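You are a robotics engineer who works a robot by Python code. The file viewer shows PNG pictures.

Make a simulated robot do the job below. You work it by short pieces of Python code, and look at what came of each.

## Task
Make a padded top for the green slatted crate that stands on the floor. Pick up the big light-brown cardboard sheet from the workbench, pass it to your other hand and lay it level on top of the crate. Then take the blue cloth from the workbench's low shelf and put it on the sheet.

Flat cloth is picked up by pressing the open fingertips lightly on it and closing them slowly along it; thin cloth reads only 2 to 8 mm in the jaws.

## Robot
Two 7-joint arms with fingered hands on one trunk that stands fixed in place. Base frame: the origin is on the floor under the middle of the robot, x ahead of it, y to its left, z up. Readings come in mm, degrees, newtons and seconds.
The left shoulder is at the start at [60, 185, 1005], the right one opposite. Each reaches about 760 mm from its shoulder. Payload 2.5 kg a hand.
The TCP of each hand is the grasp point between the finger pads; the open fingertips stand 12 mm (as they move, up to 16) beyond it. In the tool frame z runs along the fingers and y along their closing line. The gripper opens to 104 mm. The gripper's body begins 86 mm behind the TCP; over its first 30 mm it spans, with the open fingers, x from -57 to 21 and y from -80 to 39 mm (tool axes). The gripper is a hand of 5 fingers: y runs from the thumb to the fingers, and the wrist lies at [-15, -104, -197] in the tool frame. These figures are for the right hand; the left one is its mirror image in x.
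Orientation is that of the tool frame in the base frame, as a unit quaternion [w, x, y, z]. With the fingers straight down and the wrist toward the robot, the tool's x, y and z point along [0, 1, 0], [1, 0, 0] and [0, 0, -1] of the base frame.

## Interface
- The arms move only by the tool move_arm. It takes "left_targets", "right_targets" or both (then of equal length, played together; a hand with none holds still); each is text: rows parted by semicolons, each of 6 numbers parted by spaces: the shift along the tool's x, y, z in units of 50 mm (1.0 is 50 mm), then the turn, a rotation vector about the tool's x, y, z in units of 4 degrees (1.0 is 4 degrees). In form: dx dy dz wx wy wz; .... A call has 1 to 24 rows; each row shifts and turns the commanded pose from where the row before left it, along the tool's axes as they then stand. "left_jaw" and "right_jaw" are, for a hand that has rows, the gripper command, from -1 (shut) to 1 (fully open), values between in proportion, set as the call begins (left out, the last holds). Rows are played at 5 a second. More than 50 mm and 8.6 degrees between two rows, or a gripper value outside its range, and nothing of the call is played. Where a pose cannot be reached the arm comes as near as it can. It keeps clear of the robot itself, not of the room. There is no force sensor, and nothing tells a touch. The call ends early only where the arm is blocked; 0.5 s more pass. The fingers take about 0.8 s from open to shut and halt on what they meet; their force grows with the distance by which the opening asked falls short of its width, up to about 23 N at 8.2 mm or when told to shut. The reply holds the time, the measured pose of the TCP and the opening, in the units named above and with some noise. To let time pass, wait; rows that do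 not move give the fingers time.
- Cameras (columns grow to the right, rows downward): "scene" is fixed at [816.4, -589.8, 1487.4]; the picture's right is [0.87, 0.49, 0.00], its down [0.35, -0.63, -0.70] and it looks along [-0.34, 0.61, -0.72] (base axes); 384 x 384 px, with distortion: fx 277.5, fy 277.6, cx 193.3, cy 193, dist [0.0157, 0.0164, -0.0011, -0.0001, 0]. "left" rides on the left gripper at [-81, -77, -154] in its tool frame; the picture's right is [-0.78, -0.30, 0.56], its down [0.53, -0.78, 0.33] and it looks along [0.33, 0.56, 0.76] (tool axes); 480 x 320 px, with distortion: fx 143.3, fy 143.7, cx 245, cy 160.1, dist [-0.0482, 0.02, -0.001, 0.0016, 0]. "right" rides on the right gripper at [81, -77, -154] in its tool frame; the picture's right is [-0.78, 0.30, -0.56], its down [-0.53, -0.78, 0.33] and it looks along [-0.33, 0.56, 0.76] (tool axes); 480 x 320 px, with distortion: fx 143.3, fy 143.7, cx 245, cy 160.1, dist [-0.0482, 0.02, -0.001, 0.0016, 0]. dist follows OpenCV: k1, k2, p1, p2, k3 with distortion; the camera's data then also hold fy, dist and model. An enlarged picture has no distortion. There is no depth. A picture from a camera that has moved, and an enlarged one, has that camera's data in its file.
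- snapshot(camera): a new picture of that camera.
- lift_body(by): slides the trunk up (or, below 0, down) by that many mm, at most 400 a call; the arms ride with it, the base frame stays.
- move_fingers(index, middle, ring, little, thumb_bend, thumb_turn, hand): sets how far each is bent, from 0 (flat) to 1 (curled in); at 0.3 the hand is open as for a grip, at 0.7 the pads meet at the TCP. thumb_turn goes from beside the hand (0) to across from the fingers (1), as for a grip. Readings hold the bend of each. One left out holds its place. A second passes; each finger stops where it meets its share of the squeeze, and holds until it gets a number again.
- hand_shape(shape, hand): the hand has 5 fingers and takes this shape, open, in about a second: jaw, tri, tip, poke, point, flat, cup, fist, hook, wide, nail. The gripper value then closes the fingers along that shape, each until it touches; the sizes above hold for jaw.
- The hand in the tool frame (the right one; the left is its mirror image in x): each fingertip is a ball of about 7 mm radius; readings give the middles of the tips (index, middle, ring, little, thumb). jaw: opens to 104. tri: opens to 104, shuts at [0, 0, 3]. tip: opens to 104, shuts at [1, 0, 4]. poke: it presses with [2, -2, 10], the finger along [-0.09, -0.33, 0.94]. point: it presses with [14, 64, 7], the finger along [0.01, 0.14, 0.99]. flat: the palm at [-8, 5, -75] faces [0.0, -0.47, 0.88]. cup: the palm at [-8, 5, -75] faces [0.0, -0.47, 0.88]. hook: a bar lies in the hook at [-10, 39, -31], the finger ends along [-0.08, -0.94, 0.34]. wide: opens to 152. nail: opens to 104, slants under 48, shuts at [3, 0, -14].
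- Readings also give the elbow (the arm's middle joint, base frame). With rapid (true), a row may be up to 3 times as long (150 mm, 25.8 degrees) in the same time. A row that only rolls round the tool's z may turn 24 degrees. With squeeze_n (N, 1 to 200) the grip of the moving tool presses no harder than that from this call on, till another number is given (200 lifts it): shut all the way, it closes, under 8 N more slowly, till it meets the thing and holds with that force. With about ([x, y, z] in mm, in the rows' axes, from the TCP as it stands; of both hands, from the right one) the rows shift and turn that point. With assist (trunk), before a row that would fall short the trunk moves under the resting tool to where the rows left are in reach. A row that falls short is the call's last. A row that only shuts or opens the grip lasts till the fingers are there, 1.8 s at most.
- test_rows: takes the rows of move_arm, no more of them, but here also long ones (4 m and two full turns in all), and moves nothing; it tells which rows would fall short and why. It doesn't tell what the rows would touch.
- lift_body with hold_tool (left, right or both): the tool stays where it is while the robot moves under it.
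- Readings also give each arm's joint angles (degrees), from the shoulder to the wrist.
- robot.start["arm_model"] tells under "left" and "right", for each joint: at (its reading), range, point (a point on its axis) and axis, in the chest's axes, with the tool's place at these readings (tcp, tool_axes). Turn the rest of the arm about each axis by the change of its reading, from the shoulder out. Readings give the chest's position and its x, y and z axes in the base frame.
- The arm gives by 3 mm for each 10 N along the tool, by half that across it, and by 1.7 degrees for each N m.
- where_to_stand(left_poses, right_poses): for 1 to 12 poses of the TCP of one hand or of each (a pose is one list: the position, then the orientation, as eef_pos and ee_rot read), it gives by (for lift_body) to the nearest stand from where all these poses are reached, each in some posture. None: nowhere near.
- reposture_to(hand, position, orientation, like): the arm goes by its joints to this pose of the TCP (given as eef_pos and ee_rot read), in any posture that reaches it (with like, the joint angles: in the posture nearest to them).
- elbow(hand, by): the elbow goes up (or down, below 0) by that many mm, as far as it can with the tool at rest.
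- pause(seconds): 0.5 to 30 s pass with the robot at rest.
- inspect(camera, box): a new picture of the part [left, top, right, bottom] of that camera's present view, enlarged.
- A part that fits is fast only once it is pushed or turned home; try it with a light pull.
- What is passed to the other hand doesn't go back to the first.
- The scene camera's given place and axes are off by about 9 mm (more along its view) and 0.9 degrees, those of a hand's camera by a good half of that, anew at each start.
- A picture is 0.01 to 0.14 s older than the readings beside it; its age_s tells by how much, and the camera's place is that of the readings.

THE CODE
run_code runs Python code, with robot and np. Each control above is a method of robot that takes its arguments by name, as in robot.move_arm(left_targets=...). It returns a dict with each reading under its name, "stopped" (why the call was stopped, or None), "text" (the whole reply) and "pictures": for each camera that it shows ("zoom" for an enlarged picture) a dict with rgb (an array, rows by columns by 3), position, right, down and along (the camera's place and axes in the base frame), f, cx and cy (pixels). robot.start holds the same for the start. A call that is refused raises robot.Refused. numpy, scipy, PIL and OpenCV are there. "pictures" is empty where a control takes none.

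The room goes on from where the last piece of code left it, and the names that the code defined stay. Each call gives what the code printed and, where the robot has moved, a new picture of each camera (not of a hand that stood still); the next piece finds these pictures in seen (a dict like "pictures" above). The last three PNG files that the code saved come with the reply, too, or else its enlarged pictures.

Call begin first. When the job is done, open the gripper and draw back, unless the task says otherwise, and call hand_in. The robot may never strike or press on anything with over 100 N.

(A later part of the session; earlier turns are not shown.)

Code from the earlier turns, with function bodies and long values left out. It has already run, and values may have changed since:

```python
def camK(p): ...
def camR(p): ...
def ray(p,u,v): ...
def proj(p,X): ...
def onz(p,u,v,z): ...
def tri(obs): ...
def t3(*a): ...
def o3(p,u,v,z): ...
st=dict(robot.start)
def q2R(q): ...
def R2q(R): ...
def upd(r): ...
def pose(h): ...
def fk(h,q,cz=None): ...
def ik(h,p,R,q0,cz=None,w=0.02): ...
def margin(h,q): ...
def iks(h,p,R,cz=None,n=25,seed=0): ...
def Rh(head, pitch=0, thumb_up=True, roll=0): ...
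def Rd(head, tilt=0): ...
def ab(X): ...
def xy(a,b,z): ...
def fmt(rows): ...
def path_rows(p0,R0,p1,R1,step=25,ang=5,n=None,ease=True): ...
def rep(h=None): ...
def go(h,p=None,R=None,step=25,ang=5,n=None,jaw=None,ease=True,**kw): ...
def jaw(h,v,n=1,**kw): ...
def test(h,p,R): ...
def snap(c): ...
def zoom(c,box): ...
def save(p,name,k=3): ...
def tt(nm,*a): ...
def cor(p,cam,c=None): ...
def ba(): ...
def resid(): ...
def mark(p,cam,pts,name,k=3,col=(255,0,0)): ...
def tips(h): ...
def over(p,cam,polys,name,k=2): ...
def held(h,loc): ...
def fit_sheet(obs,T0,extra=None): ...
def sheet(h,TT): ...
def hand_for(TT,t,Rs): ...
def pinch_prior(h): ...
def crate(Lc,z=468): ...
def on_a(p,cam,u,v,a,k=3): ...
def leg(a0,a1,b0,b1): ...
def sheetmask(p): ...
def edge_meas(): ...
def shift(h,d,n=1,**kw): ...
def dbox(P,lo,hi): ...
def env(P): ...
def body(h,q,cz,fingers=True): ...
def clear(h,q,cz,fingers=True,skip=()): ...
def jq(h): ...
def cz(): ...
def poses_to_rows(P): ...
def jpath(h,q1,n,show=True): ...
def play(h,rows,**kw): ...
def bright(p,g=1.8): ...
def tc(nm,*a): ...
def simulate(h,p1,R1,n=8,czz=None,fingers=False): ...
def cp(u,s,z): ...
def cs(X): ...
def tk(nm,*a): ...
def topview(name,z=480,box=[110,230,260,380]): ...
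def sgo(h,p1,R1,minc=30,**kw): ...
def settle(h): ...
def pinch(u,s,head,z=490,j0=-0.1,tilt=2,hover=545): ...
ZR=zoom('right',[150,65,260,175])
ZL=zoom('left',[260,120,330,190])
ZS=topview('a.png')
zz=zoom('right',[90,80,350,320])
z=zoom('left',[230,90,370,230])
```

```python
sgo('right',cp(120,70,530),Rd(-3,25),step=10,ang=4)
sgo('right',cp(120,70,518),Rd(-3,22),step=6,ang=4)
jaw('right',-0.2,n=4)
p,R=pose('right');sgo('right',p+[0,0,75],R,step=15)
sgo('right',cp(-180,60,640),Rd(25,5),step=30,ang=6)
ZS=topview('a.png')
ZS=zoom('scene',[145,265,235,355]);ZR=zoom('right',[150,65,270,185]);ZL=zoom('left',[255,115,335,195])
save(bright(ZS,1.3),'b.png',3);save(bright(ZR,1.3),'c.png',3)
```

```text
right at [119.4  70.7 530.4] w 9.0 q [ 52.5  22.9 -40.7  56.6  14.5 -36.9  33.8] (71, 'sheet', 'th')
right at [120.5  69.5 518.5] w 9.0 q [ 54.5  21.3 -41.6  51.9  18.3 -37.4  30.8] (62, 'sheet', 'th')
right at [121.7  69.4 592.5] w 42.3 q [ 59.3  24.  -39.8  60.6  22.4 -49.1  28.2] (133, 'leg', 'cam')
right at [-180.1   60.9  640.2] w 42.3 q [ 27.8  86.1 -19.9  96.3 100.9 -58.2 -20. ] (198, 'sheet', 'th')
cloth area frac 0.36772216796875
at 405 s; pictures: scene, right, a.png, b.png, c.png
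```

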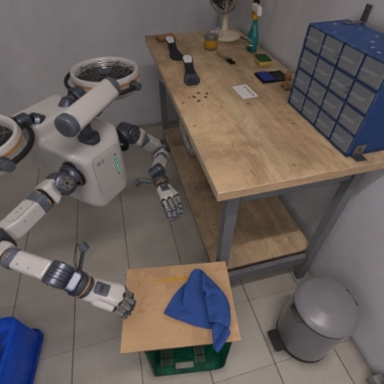

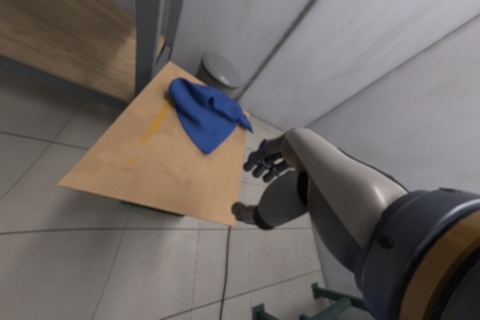

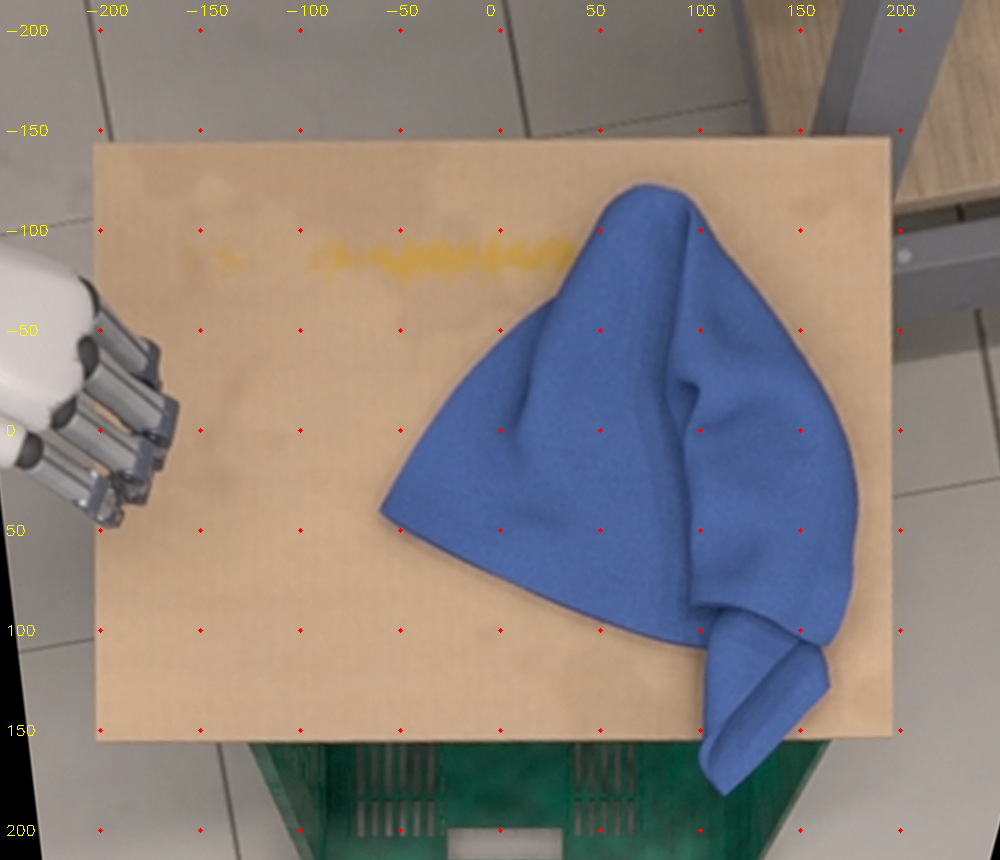

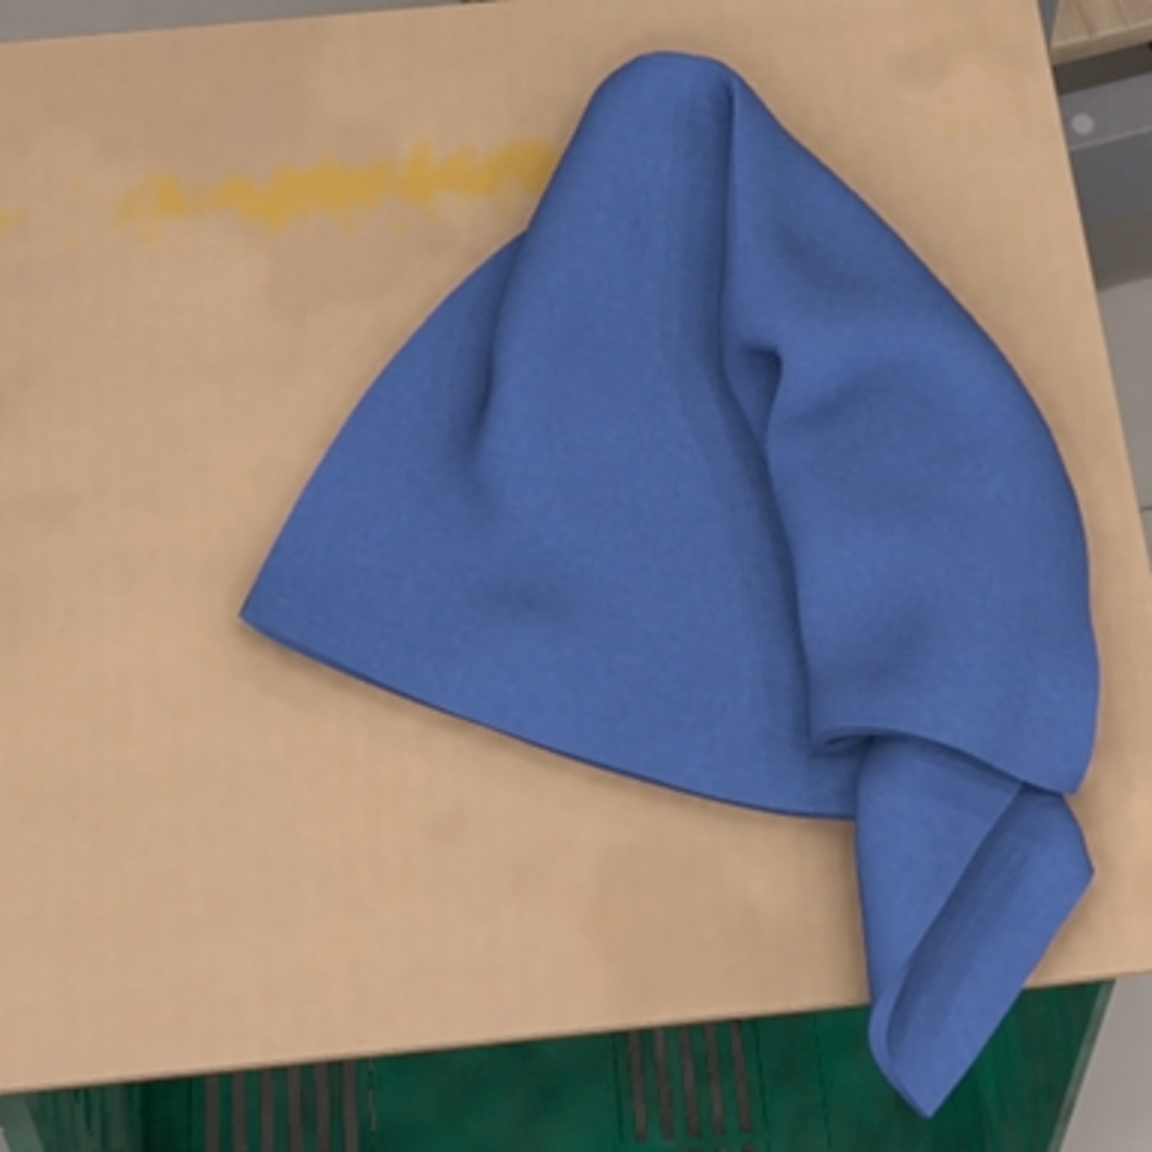

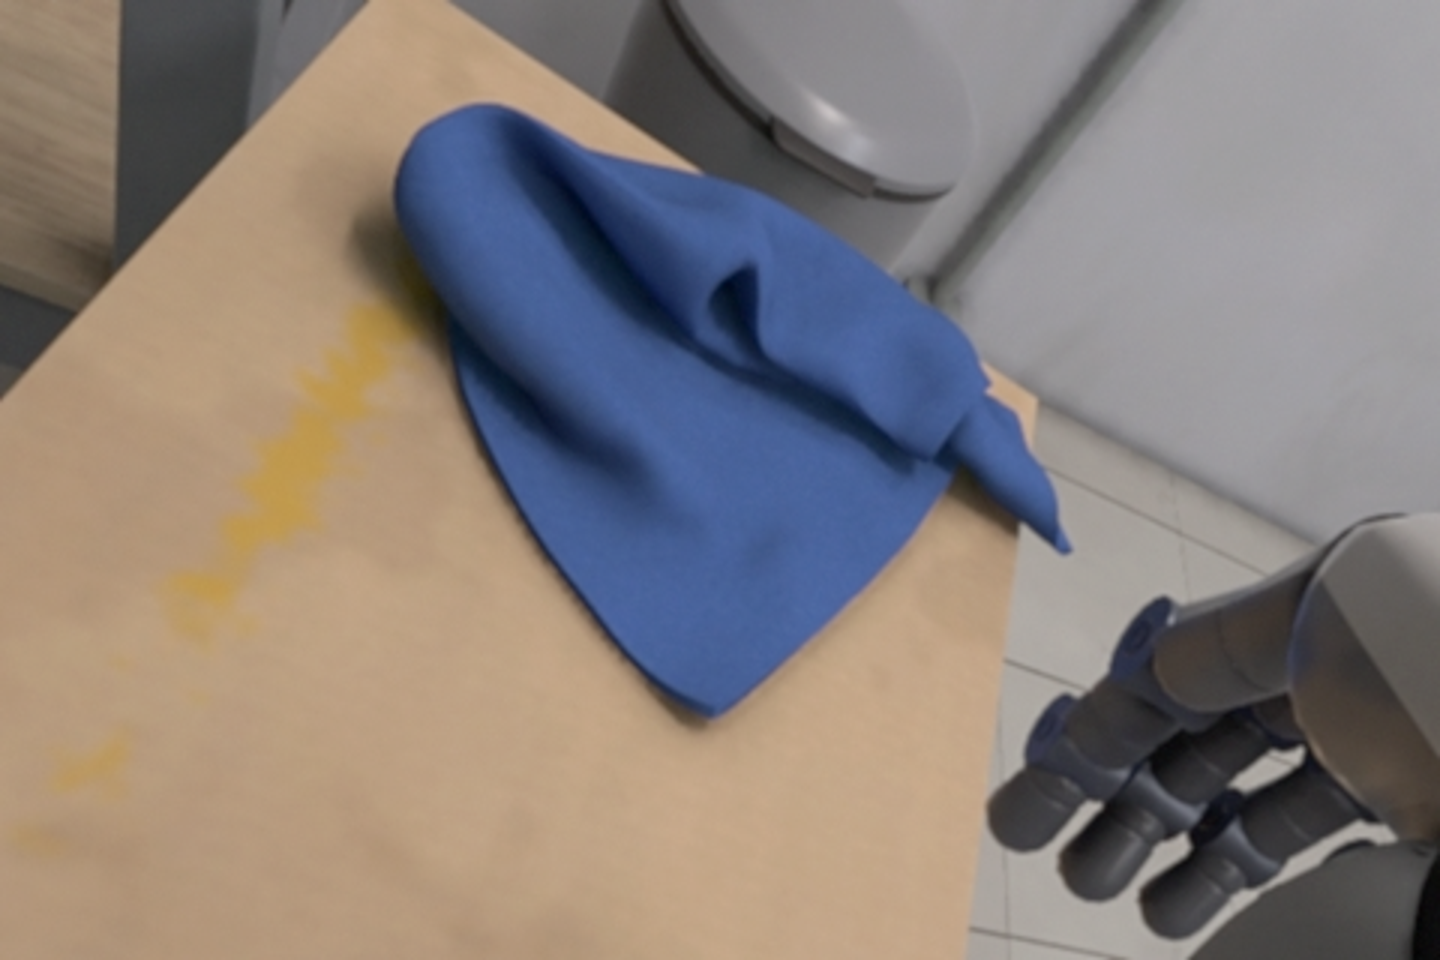

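```python
pinch(-22,27,48,z=490,j0=-0.25,tilt=3,hover=550)
ZS=topview('a.png')
```

```text
right at [-21.   24.6 550. ] w 40.0 q [ 54.9  42.4 -35.8  64.6  80.8 -72.8 -43.4] (109, 'sheet', 'th')
right at [-24.   28.9 496.8] w 40.0 q [ 49.8  40.4 -35.1  59.6  81.2 -67.1 -50.3] (56, 'sheet', 'th')
right at [-20.3  27.1 490.7] w 40.0 q [ 49.4  39.6 -35.1  58.6  81.  -66.3 -50.4] (49, 'sheet', 'th')
[array([  3.7,  14.9, 488.1]), array([  9.2,  31.6, 488.3]), array([ 12.3,  48.6, 491.1]), array([ 17.9,  63.1, 504.7]), array([-47. ,  33.6, 486.3])]
0.1 [[6.7, 3.9, 3.9], [-11.8, 0.2, 3.5], [-28.2, -0.1, 0.5], [-42.9, 2.4, -11.6], [-1.7, 0.9, 1.9]]
right at [-21.1  27.4 519.9] w 0.1 q [ 52.3  41.9 -37.   61.9  82.3 -68.4 -46.6] (78, 'sheet', 'th')
[[6.4, 4.4, 5.3], [-11.5, 0.0, 3.4], [-27.4, 3.4, 2.1], [-43.6, 6.0, -12.2], [-2.0, 2.0, 0.9]]
cloth area frac 0.32813232421875
at 417 s; pictures: scene, right, b.png, c.png, a.png
```

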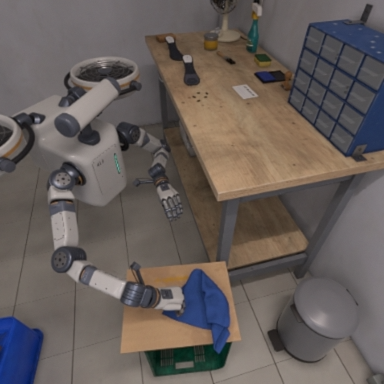

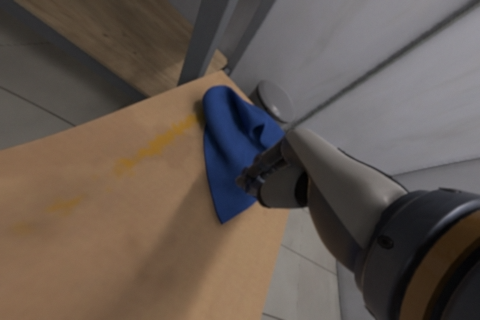

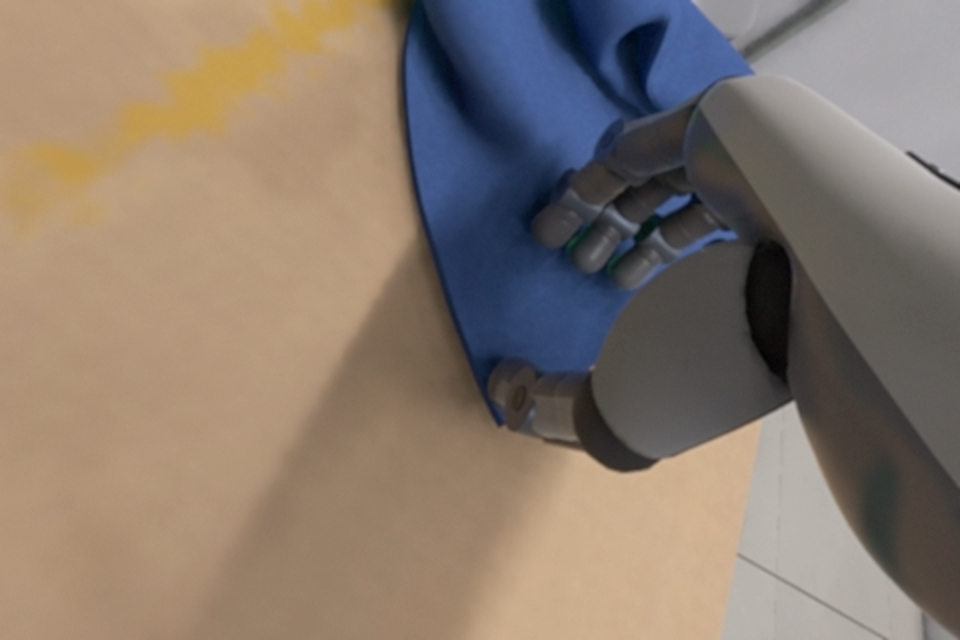

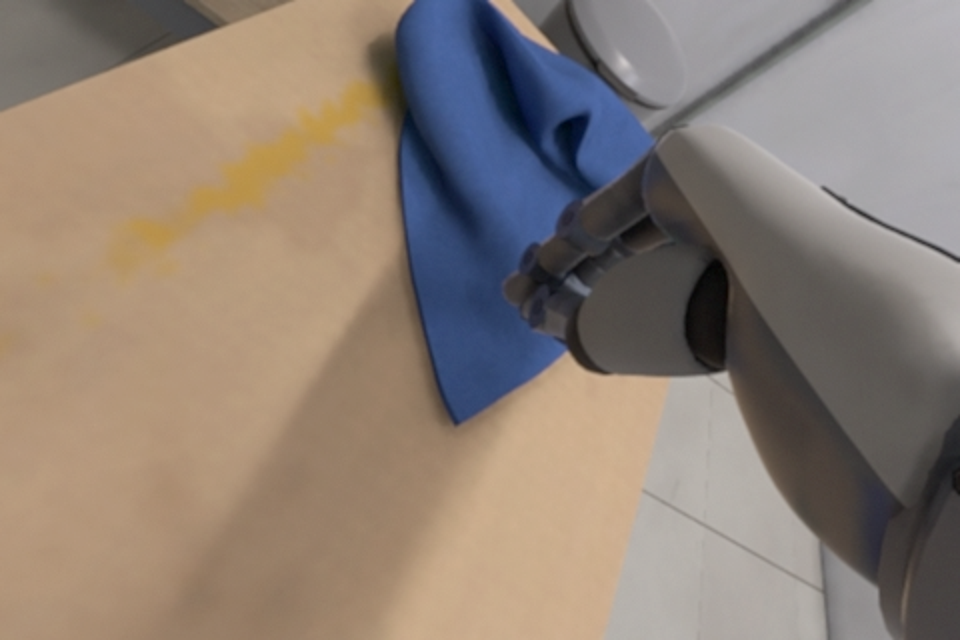

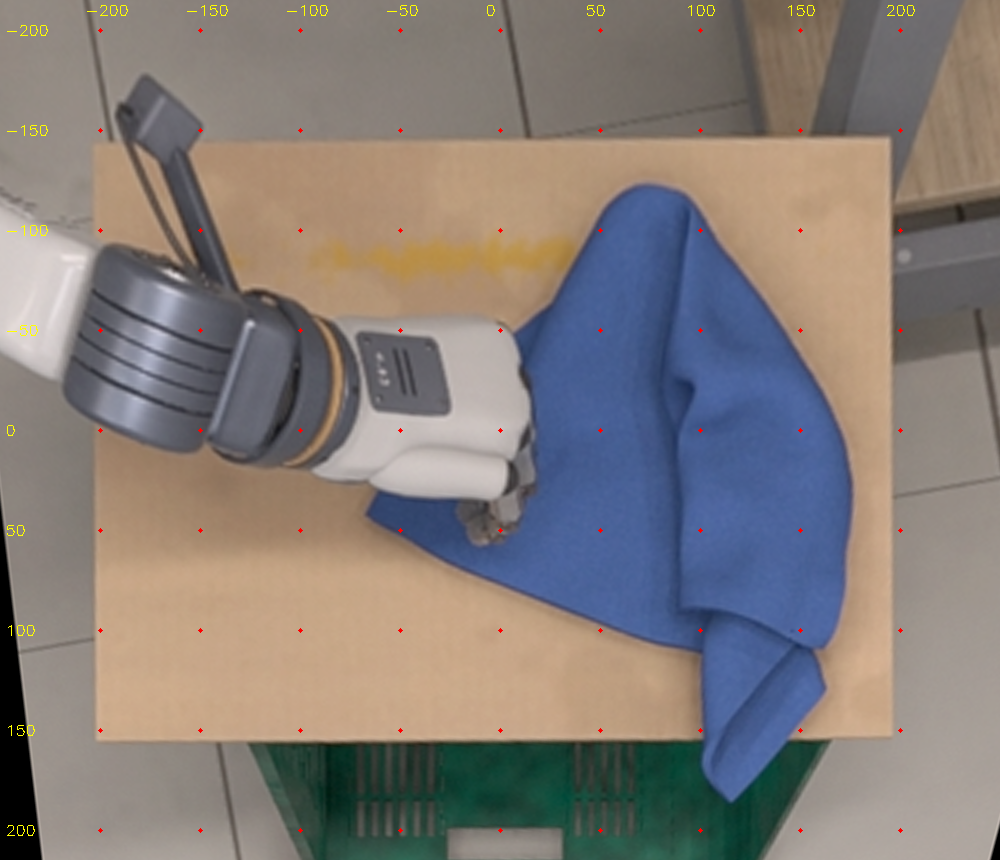

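```python
pinch(-12,27,48,z=487.5,j0=0.2,tilt=2,hover=525)
ZS=topview('a.png')
```

```text
right at [-11.7  26.5 525.7] w 35.3 q [ 55.1  40.  -38.2  59.6  80.7 -69.5 -46.3] (85, 'sheet', 'th')
right at [-11.2  27.7 496.6] w 62.7 q [ 52.8  38.3 -38.   56.2  80.7 -66.6 -50. ] (55, 'sheet', 'th')
right at [-13.9  26.7 490.8] w 62.7 q [ 52.5  37.8 -37.9  54.8  81.  -66.4 -51. ] (48, 'sheet', 'th')
[array([ 21.5,  12.4, 488.2]), array([ 25.3,  29.5, 487.5]), array([ 29.6,  44.2, 492.1]), array([ 35.4,  58.9, 504.5]), array([-51.9,  34.6, 486.4])]
4.7 [[5.6, 11.1, 4.1], [-11.5, 9.5, 4.1], [-27.1, 4.4, 0.0], [-41.7, 5.8, -12.0], [0.4, -8.3, 1.6]]
right at [-14.1  26.7 516.2] w 4.2 q [ 54.2  39.3 -37.6  58.4  80.6 -69.3 -47.5] (75, 'sheet', 'th')
[[5.6, 11.1, 4.1], [-11.1, 9.4, 3.7], [-26.7, 3.1, 1.1], [-42.2, 4.9, -13.1], [0.4, -8.3, 1.6]]
cloth area frac 0.290126953125
at 430 s; pictures: scene, right, b.png, c.png, a.png
```

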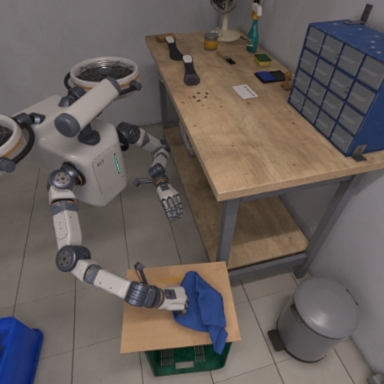

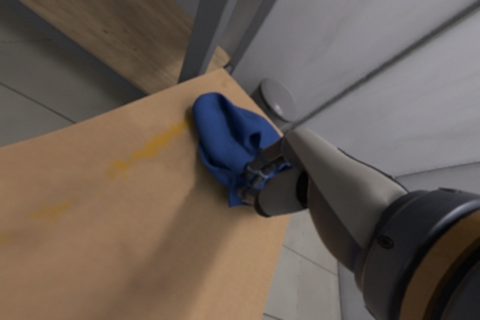

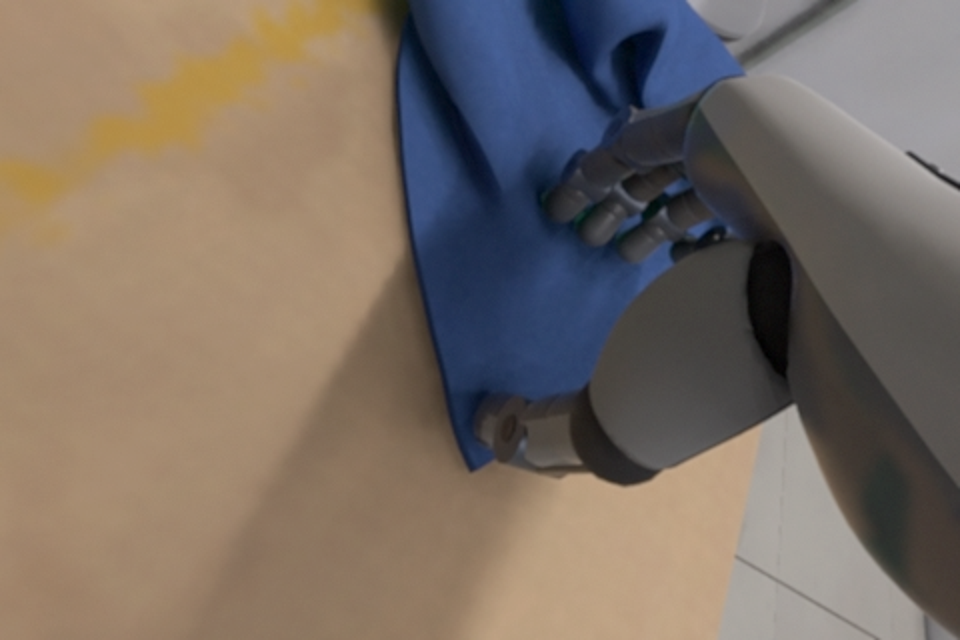

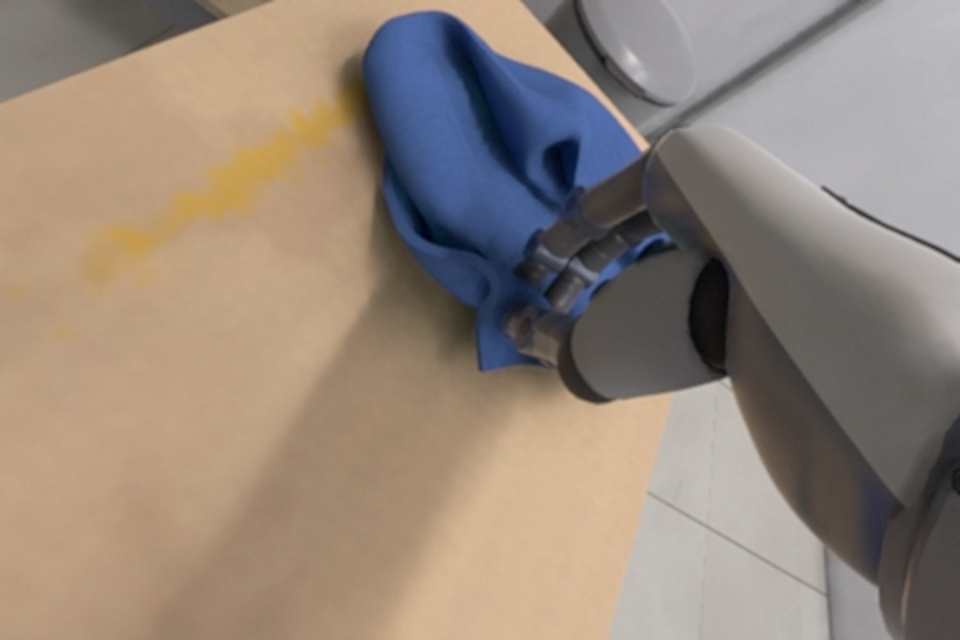

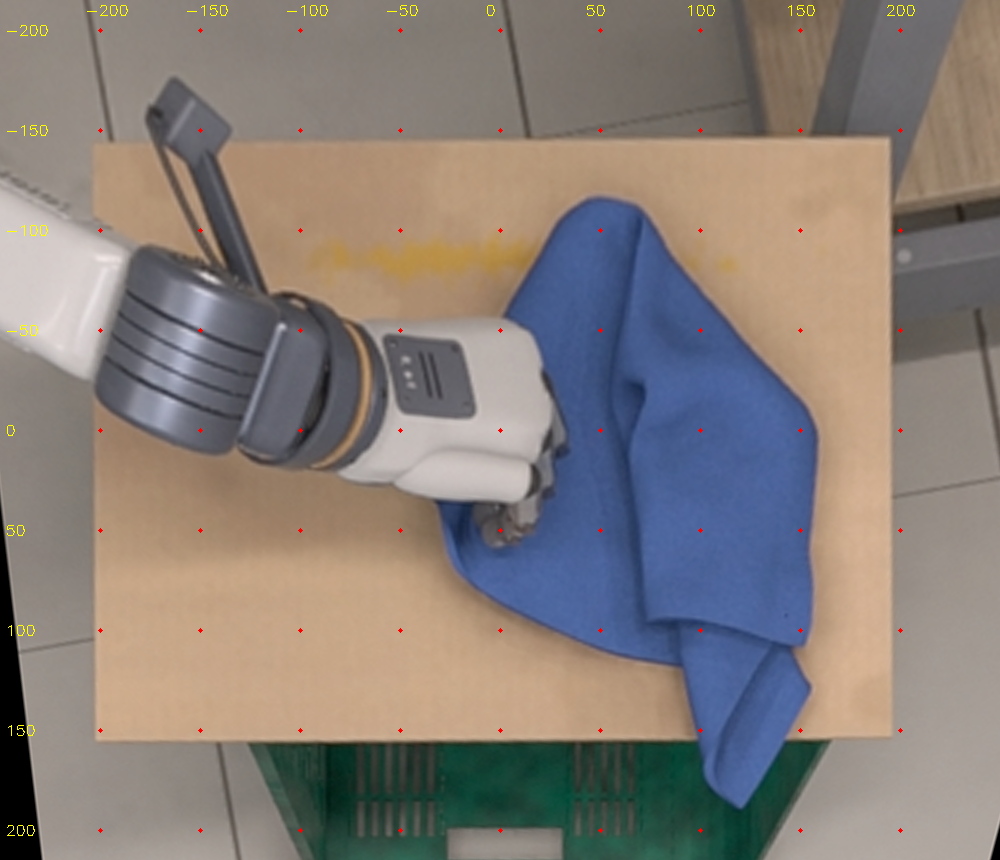

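```python
sgo('right',cp(0,10,640),Rd(40,25),step=14,ang=4)
print([clear('left',jq('left'),cz()+d) for d in (0,60,120)])
r=upd(robot.lift_body(by=110));rep('left')
sgo('right',cp(10,10,865),Rd(35,45),step=14,ang=4)
print(st['right_fingertips'])
ZS=zoom('scene',[125,225,255,355]);save(bright(ZS,1.3),'a.png',3)
ZL=zoom('left',[200,20,440,260]);save(bright(ZL,1.3),'c.png',3)
```

```text
right at [ -0.8   9.  639.5] w 3.3 q [ 44.2  50.6 -24.5  84.4  88.6 -56.2 -32.3] (179, 'sheet', 'th')
[(117, 'drawer', 'upper'), (82, 'drawer', 'upper'), (68, 'drawer', 'upper')]
left p [374.8  16.2 708.1] z [0.525, -0.407, -0.748] y [0.592, -0.457, 0.664] w 60.0 q [  3.5  45.8 -38.1 143.2  -0.3 -38.1  38.1] elb [86.8, 372.1, 719.2]
chest 913.9 stopped None t 434.3
right at [  9.2   8.8 865.6] w 0.0 q [ 41.3  52.3 -13.7  94.4  90.3 -44.7 -25.5] (174, 'top', 'kn')
[[8.2, 10.7, 4.6], [-12.1, 7.9, 4.9], [-27.0, 0.9, 1.0], [-41.6, 2.4, -11.8], [1.5, -2.9, 1.0]]
at 438 s; pictures: scene, right, left, a.png, c.png
```

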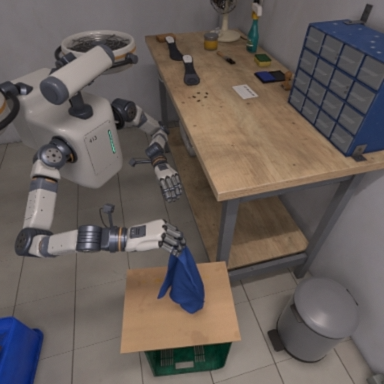

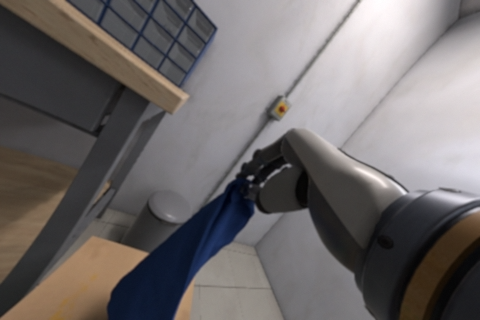

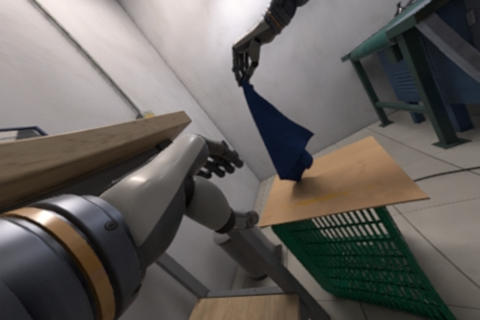

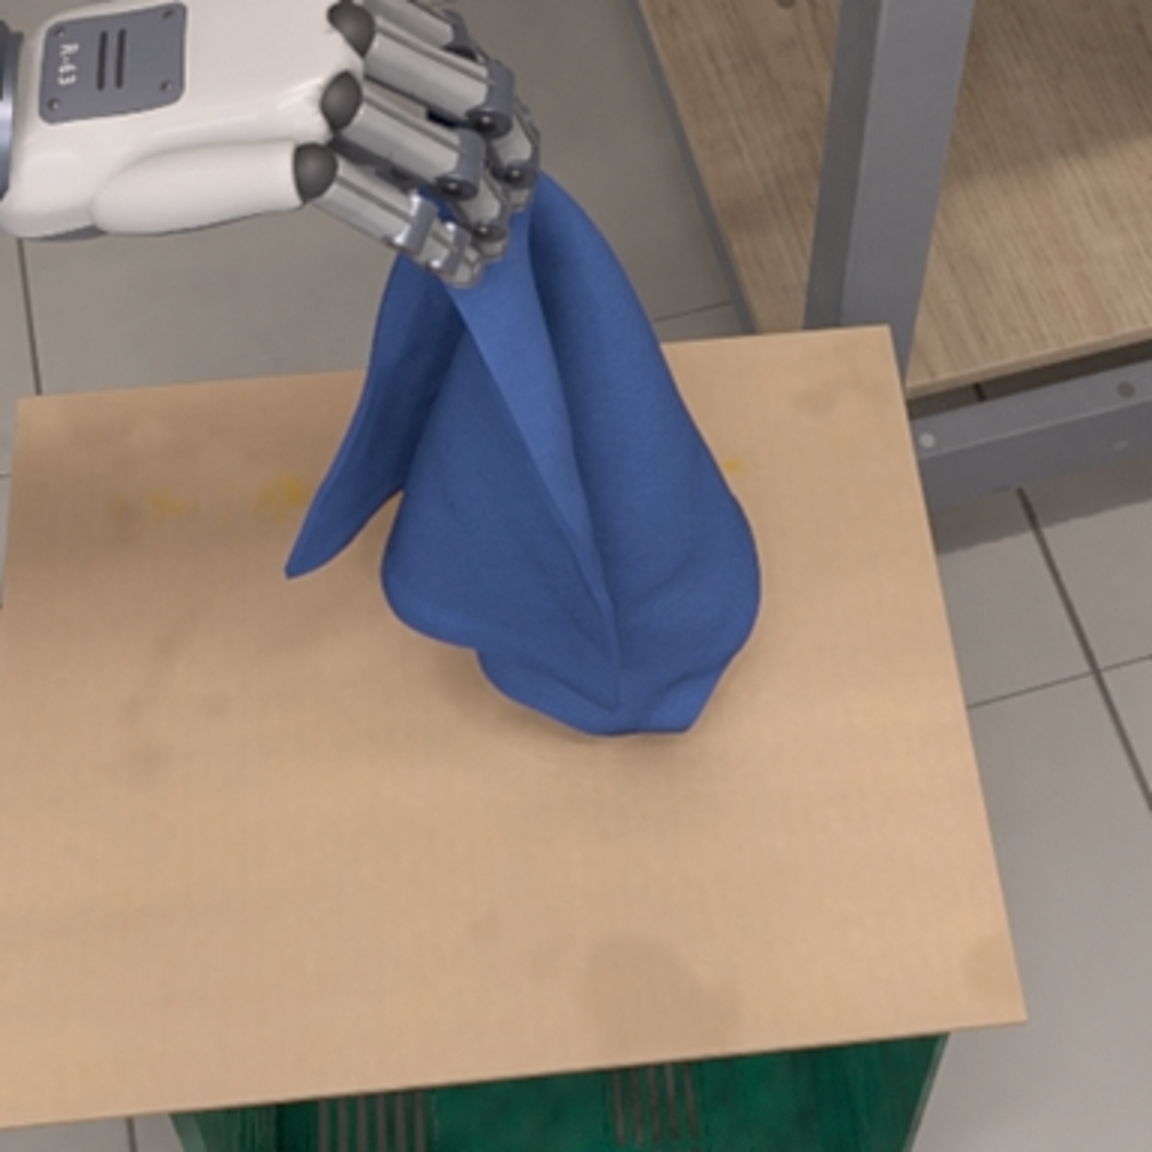

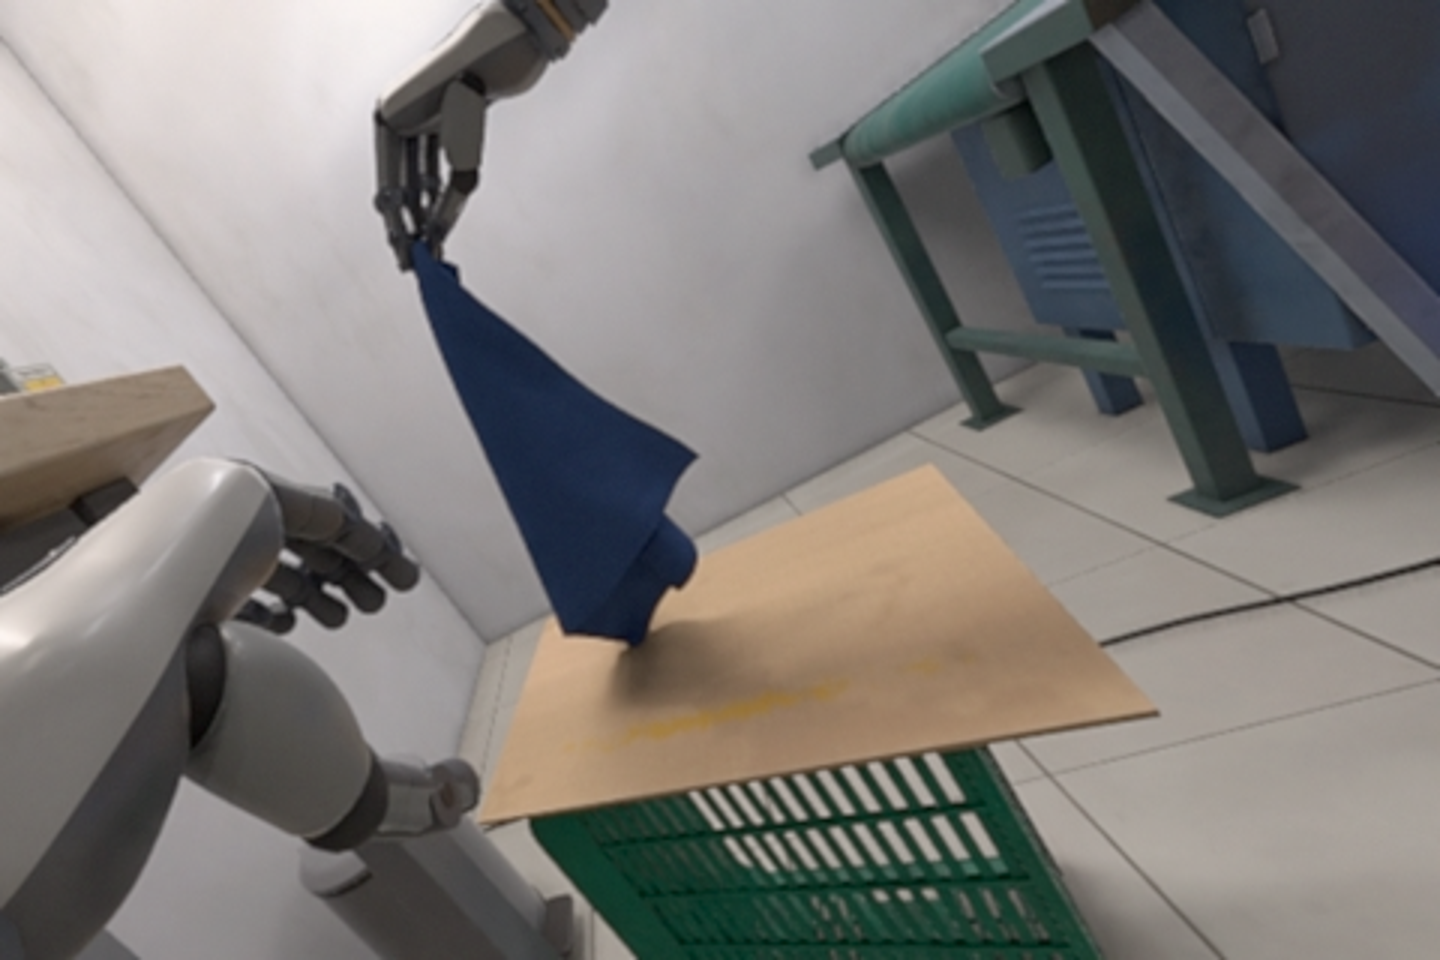

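```python
FLp=tk('FL',(ZS,'scene',3,288,575),(ZL,'left',3,698,456))
tk('BLtip',(ZS,'scene',3,690,730),(ZL,'left',3,635,647))
tk('fold',(ZS,'scene',3,762,580),(ZL,'left',3,563,633))
def Rshake(head,pitch=0): return Rh(head,pitch,False,-90)
print(Rshake(0))
for nm,h,p,R,cz_,q0 in [('Rturn','right',cp(10,10,865),Rd(-45,25),cz(),jq('right')),
  ('Lgrab','left',cp(10,-60,610),Rshake(-55,-10),cz(),[40,10,-60,80,30,-30,100]),
  ('Lpre','left',cp(10,-130,620),Rshake(-55,-10),cz(),[40,10,-60,80,30,-30,100]),
  ('Lfar','left',cp(140,-120,755),Rd(-15,55),860,[50,0,-55,80,0,-30,35]),('Rfar','right',cp(140,115,755),Rd(10,55),860,[50,30,-20,60,80,-40,-30]),
  ('Lnear','left',cp(-130,-120,512),Rd(-55,45),860,[30,0,-55,80,20,-20,10]),('Rnear','right',cp(-130,115,512),Rd(35,25),860,[20,40,-10,70,80,-50,-40])]:
    q,e=ik(h,p,R,q0,cz_);print(nm,p,q,round(e,1),round(margin(h,q)),clear(h,q,cz_,False),fk(h,q,cz_)[2][3])
    print('   ',robot.where_to_stand(**{h+'_poses':[p.tolist()+R2q(R)]})['text'])
```

```text
FL [ 515.8 -280.1  621.6] us [-72.   20.5 621.6] err [1.1 1.1]
BLtip [ 643.  -205.4  471.8] us [ 75.1  32.  471.8] err [7.2 7.2]
fold [ 651.6 -158.9  533.6] us [108.8  -1.1 533.6] err [4.7 4.7]
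[[ 0.  0.  1.]
 [ 0.  1.  0.]
 [-1.  0.  0.]]
Rturn [ 576.9 -224.6  865. ] [  79.9   28.2  -57.5   91.9   11.3 -114.    70.2] 0.1 1 (68, 'top', 'cam') [ 304.1 -297.7  881.6]
    by: 0.0
Lgrab [ 536.9 -167.2  610. ] [ 21.6  -8.9 -51.1  64.2 -71.9 -32.  171. ] 0.2 1 (86, 'sheet', 'kn') [169.1 127.7 672.9]
    by: None
Lpre [ 496.8 -109.8  620. ] [ 15.9   7.1 -56.5  87.1 -59.6 -38.3 163.3] 0.0 9 (105, 'sheet', 'kn') [144.8 201.6 657.4]
    by: -100.0
Lfar [609.1 -43.6 755. ] [ 38.6   4.6 -39.4  96.9 -21.8 -43.9  42.9] 0.0 28 (15, 'drawer', 'kn') [240.6 193.9 658.5]
    by: 0.0
Rfar [ 743.6 -236.3  755. ] [ 53.5  22.5 -16.8  56.4  61.5 -17.1 -31.9] 0.0 46 (145, 'top', 'cam') [ 273.7 -283.2  725.8]
    by: -100.0
Lnear [ 387.7 -198.1  512. ] [ 11.8   6.  -56.2  88.2  10.3  -7.9   2.8] 0.0 29 (41, 'sheet', 'th') [126.2 196.5 597.7]
    by: -100.0
Rnear [ 522.2 -390.8  512. ] [ 27.1  42.    3.6  45.8  96.6 -65.2 -83.6] 0.0 44 (53, 'sheet', 'th') [ 168.8 -366.5  691. ]
    by: -200.0
at 442 s; pictures: scene
```

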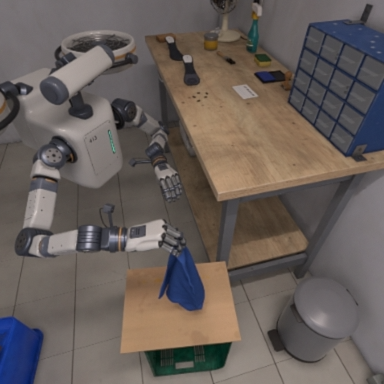

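```python
sgo('right',cp(15,15,890),Rd(35,45),step=12)
sgo('right',cp(15,15,890),Rd(-40,50),step=12,ang=5,minc=40)
Rlg=Rh(-52,-10,False,-68)
sgo('left',cp(-20,-215,665),Rlg,step=20,ang=6,jaw=0.1)
print(st['right_fingertips'])
ZS=zoom('scene',[125,215,255,345]);save(bright(ZS,1.3),'a.png',3)
ZL=snap('left');save(bright(ZL,1.5),'c.png',3)
```

```text
right at [ 14.5  13.9 888.2] w 0.0 q [ 48.2  51.3 -15.8  91.1  89.4 -48.6 -23.7] (178, 'top', 'kn')
right at [ 16.4  16.2 891.5] w 0.0 q [ 54.4  18.  -36.8 103.2 -34.7 -96.7  49.2] (55, 'top', 'cam')
left at [ -20.5 -213.4  666.5] w 57.1 q [ -9.6   9.4 -39.8 107.5 -93.3 -22.5 159.1] (141, 'drawer', 'kn')
[[2.9, 8.1, 3.6], [-11.5, 11.1, 5.8], [-27.4, -0.6, 1.7], [-41.6, 2.4, -11.8], [-4.2, -1.5, -0.3]]
at 453 s; pictures: scene, right, left, a.png, c.png
```

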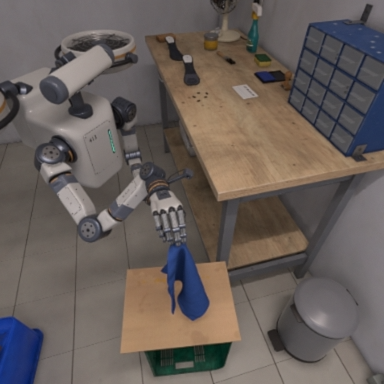

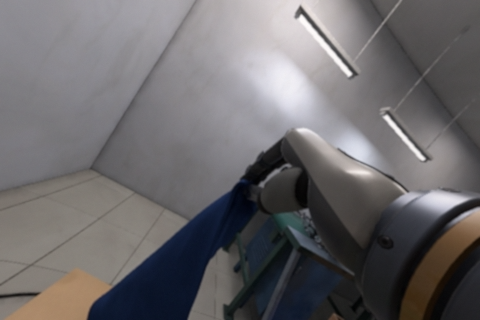

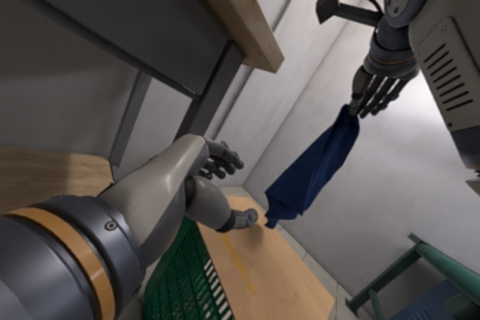

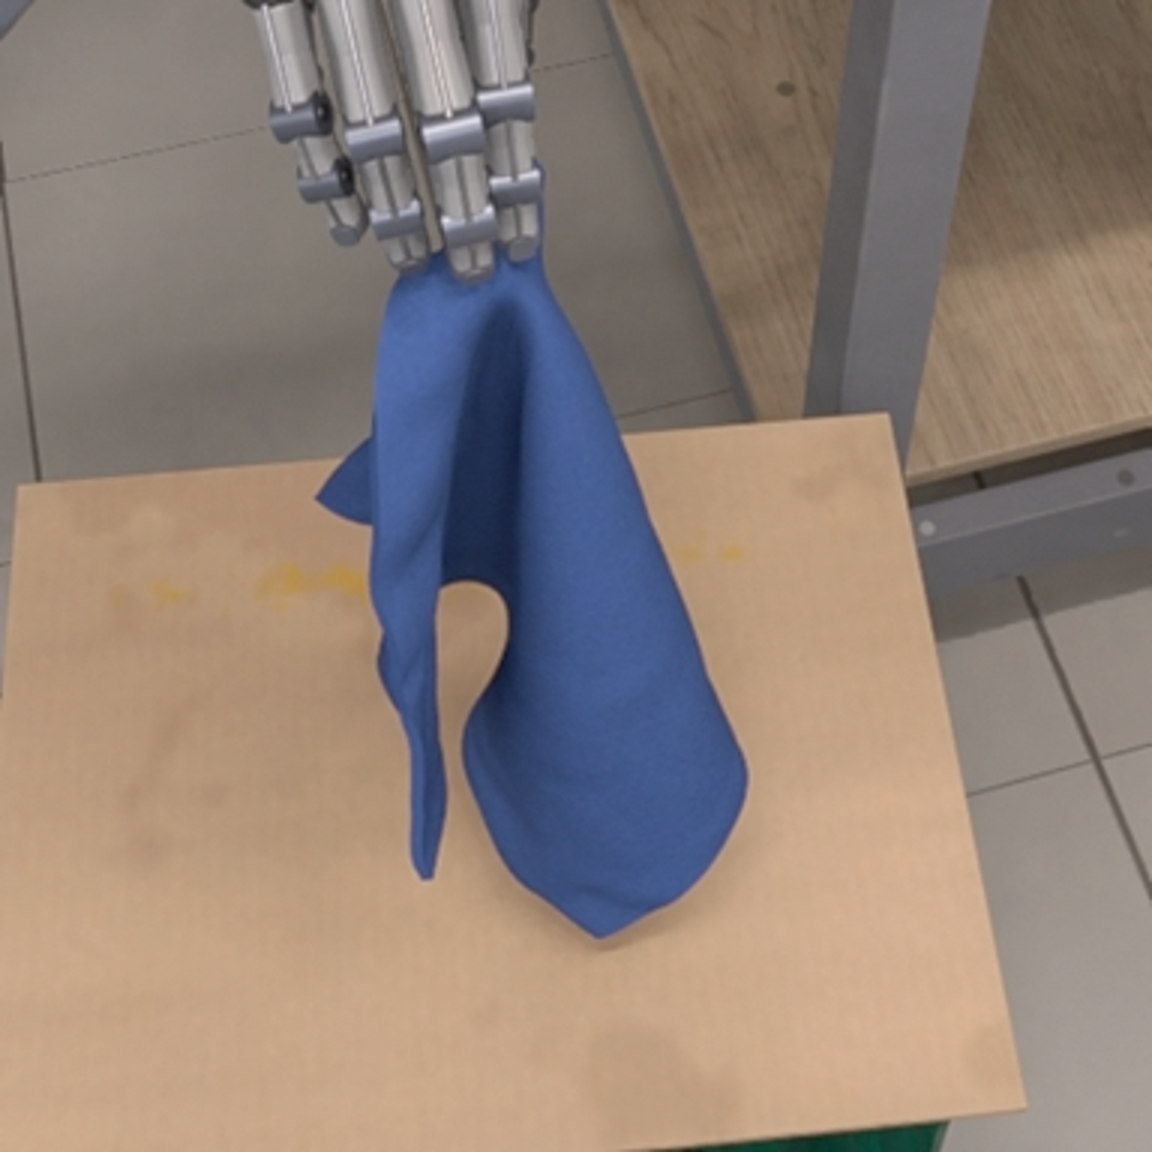

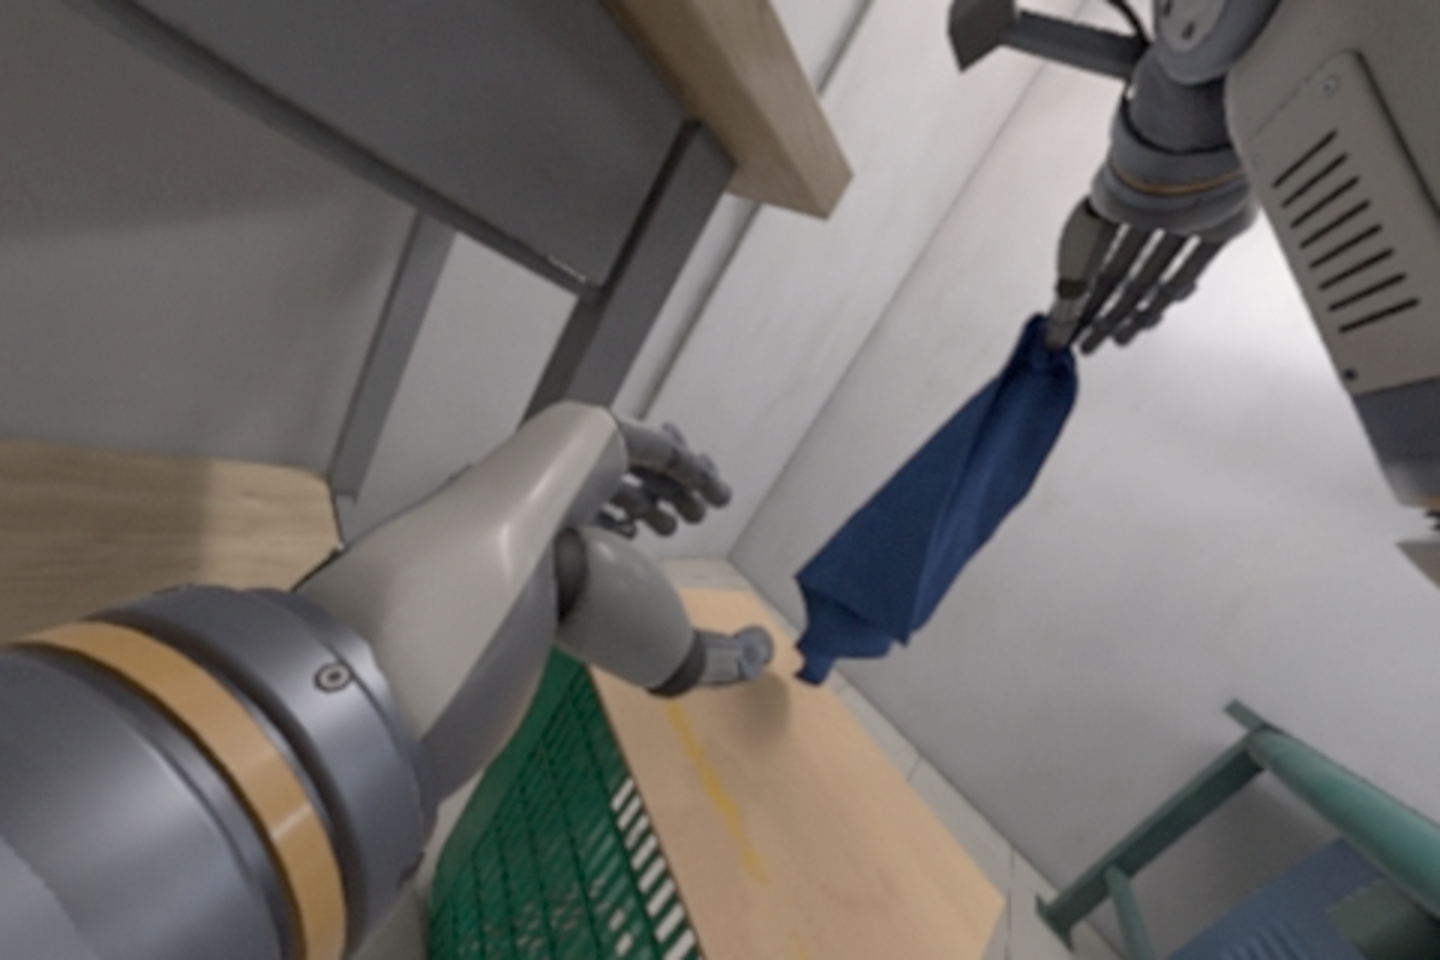

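```python
FLp=tk('FL',(ZS,'scene',3,316,497),(ZL,'left',3,905,643))
Fo=tk('fold',(ZS,'scene',3,748,775),(ZL,'left',3,797,578))
tk('BL',(ZS,'scene',3,600,938),(ZL,'left',3,812,683))
z=zoom('left',[255,150,355,240]);save(bright(z,1.8),'a.png',3)
```

```text
FL [ 496.6 -224.3  640.6] us [-55.8 -36.2 640.6] err [3. 3.]
fold [ 676.7 -213.1  578.4] us [ 98.4  57.7 578.4] err [1.6 1.6]
BL [ 638.2 -272.5  494.7] us [ 32.8  84.3 494.7] err [7.2 7.2]
at 453 s; pictures: a.png
```

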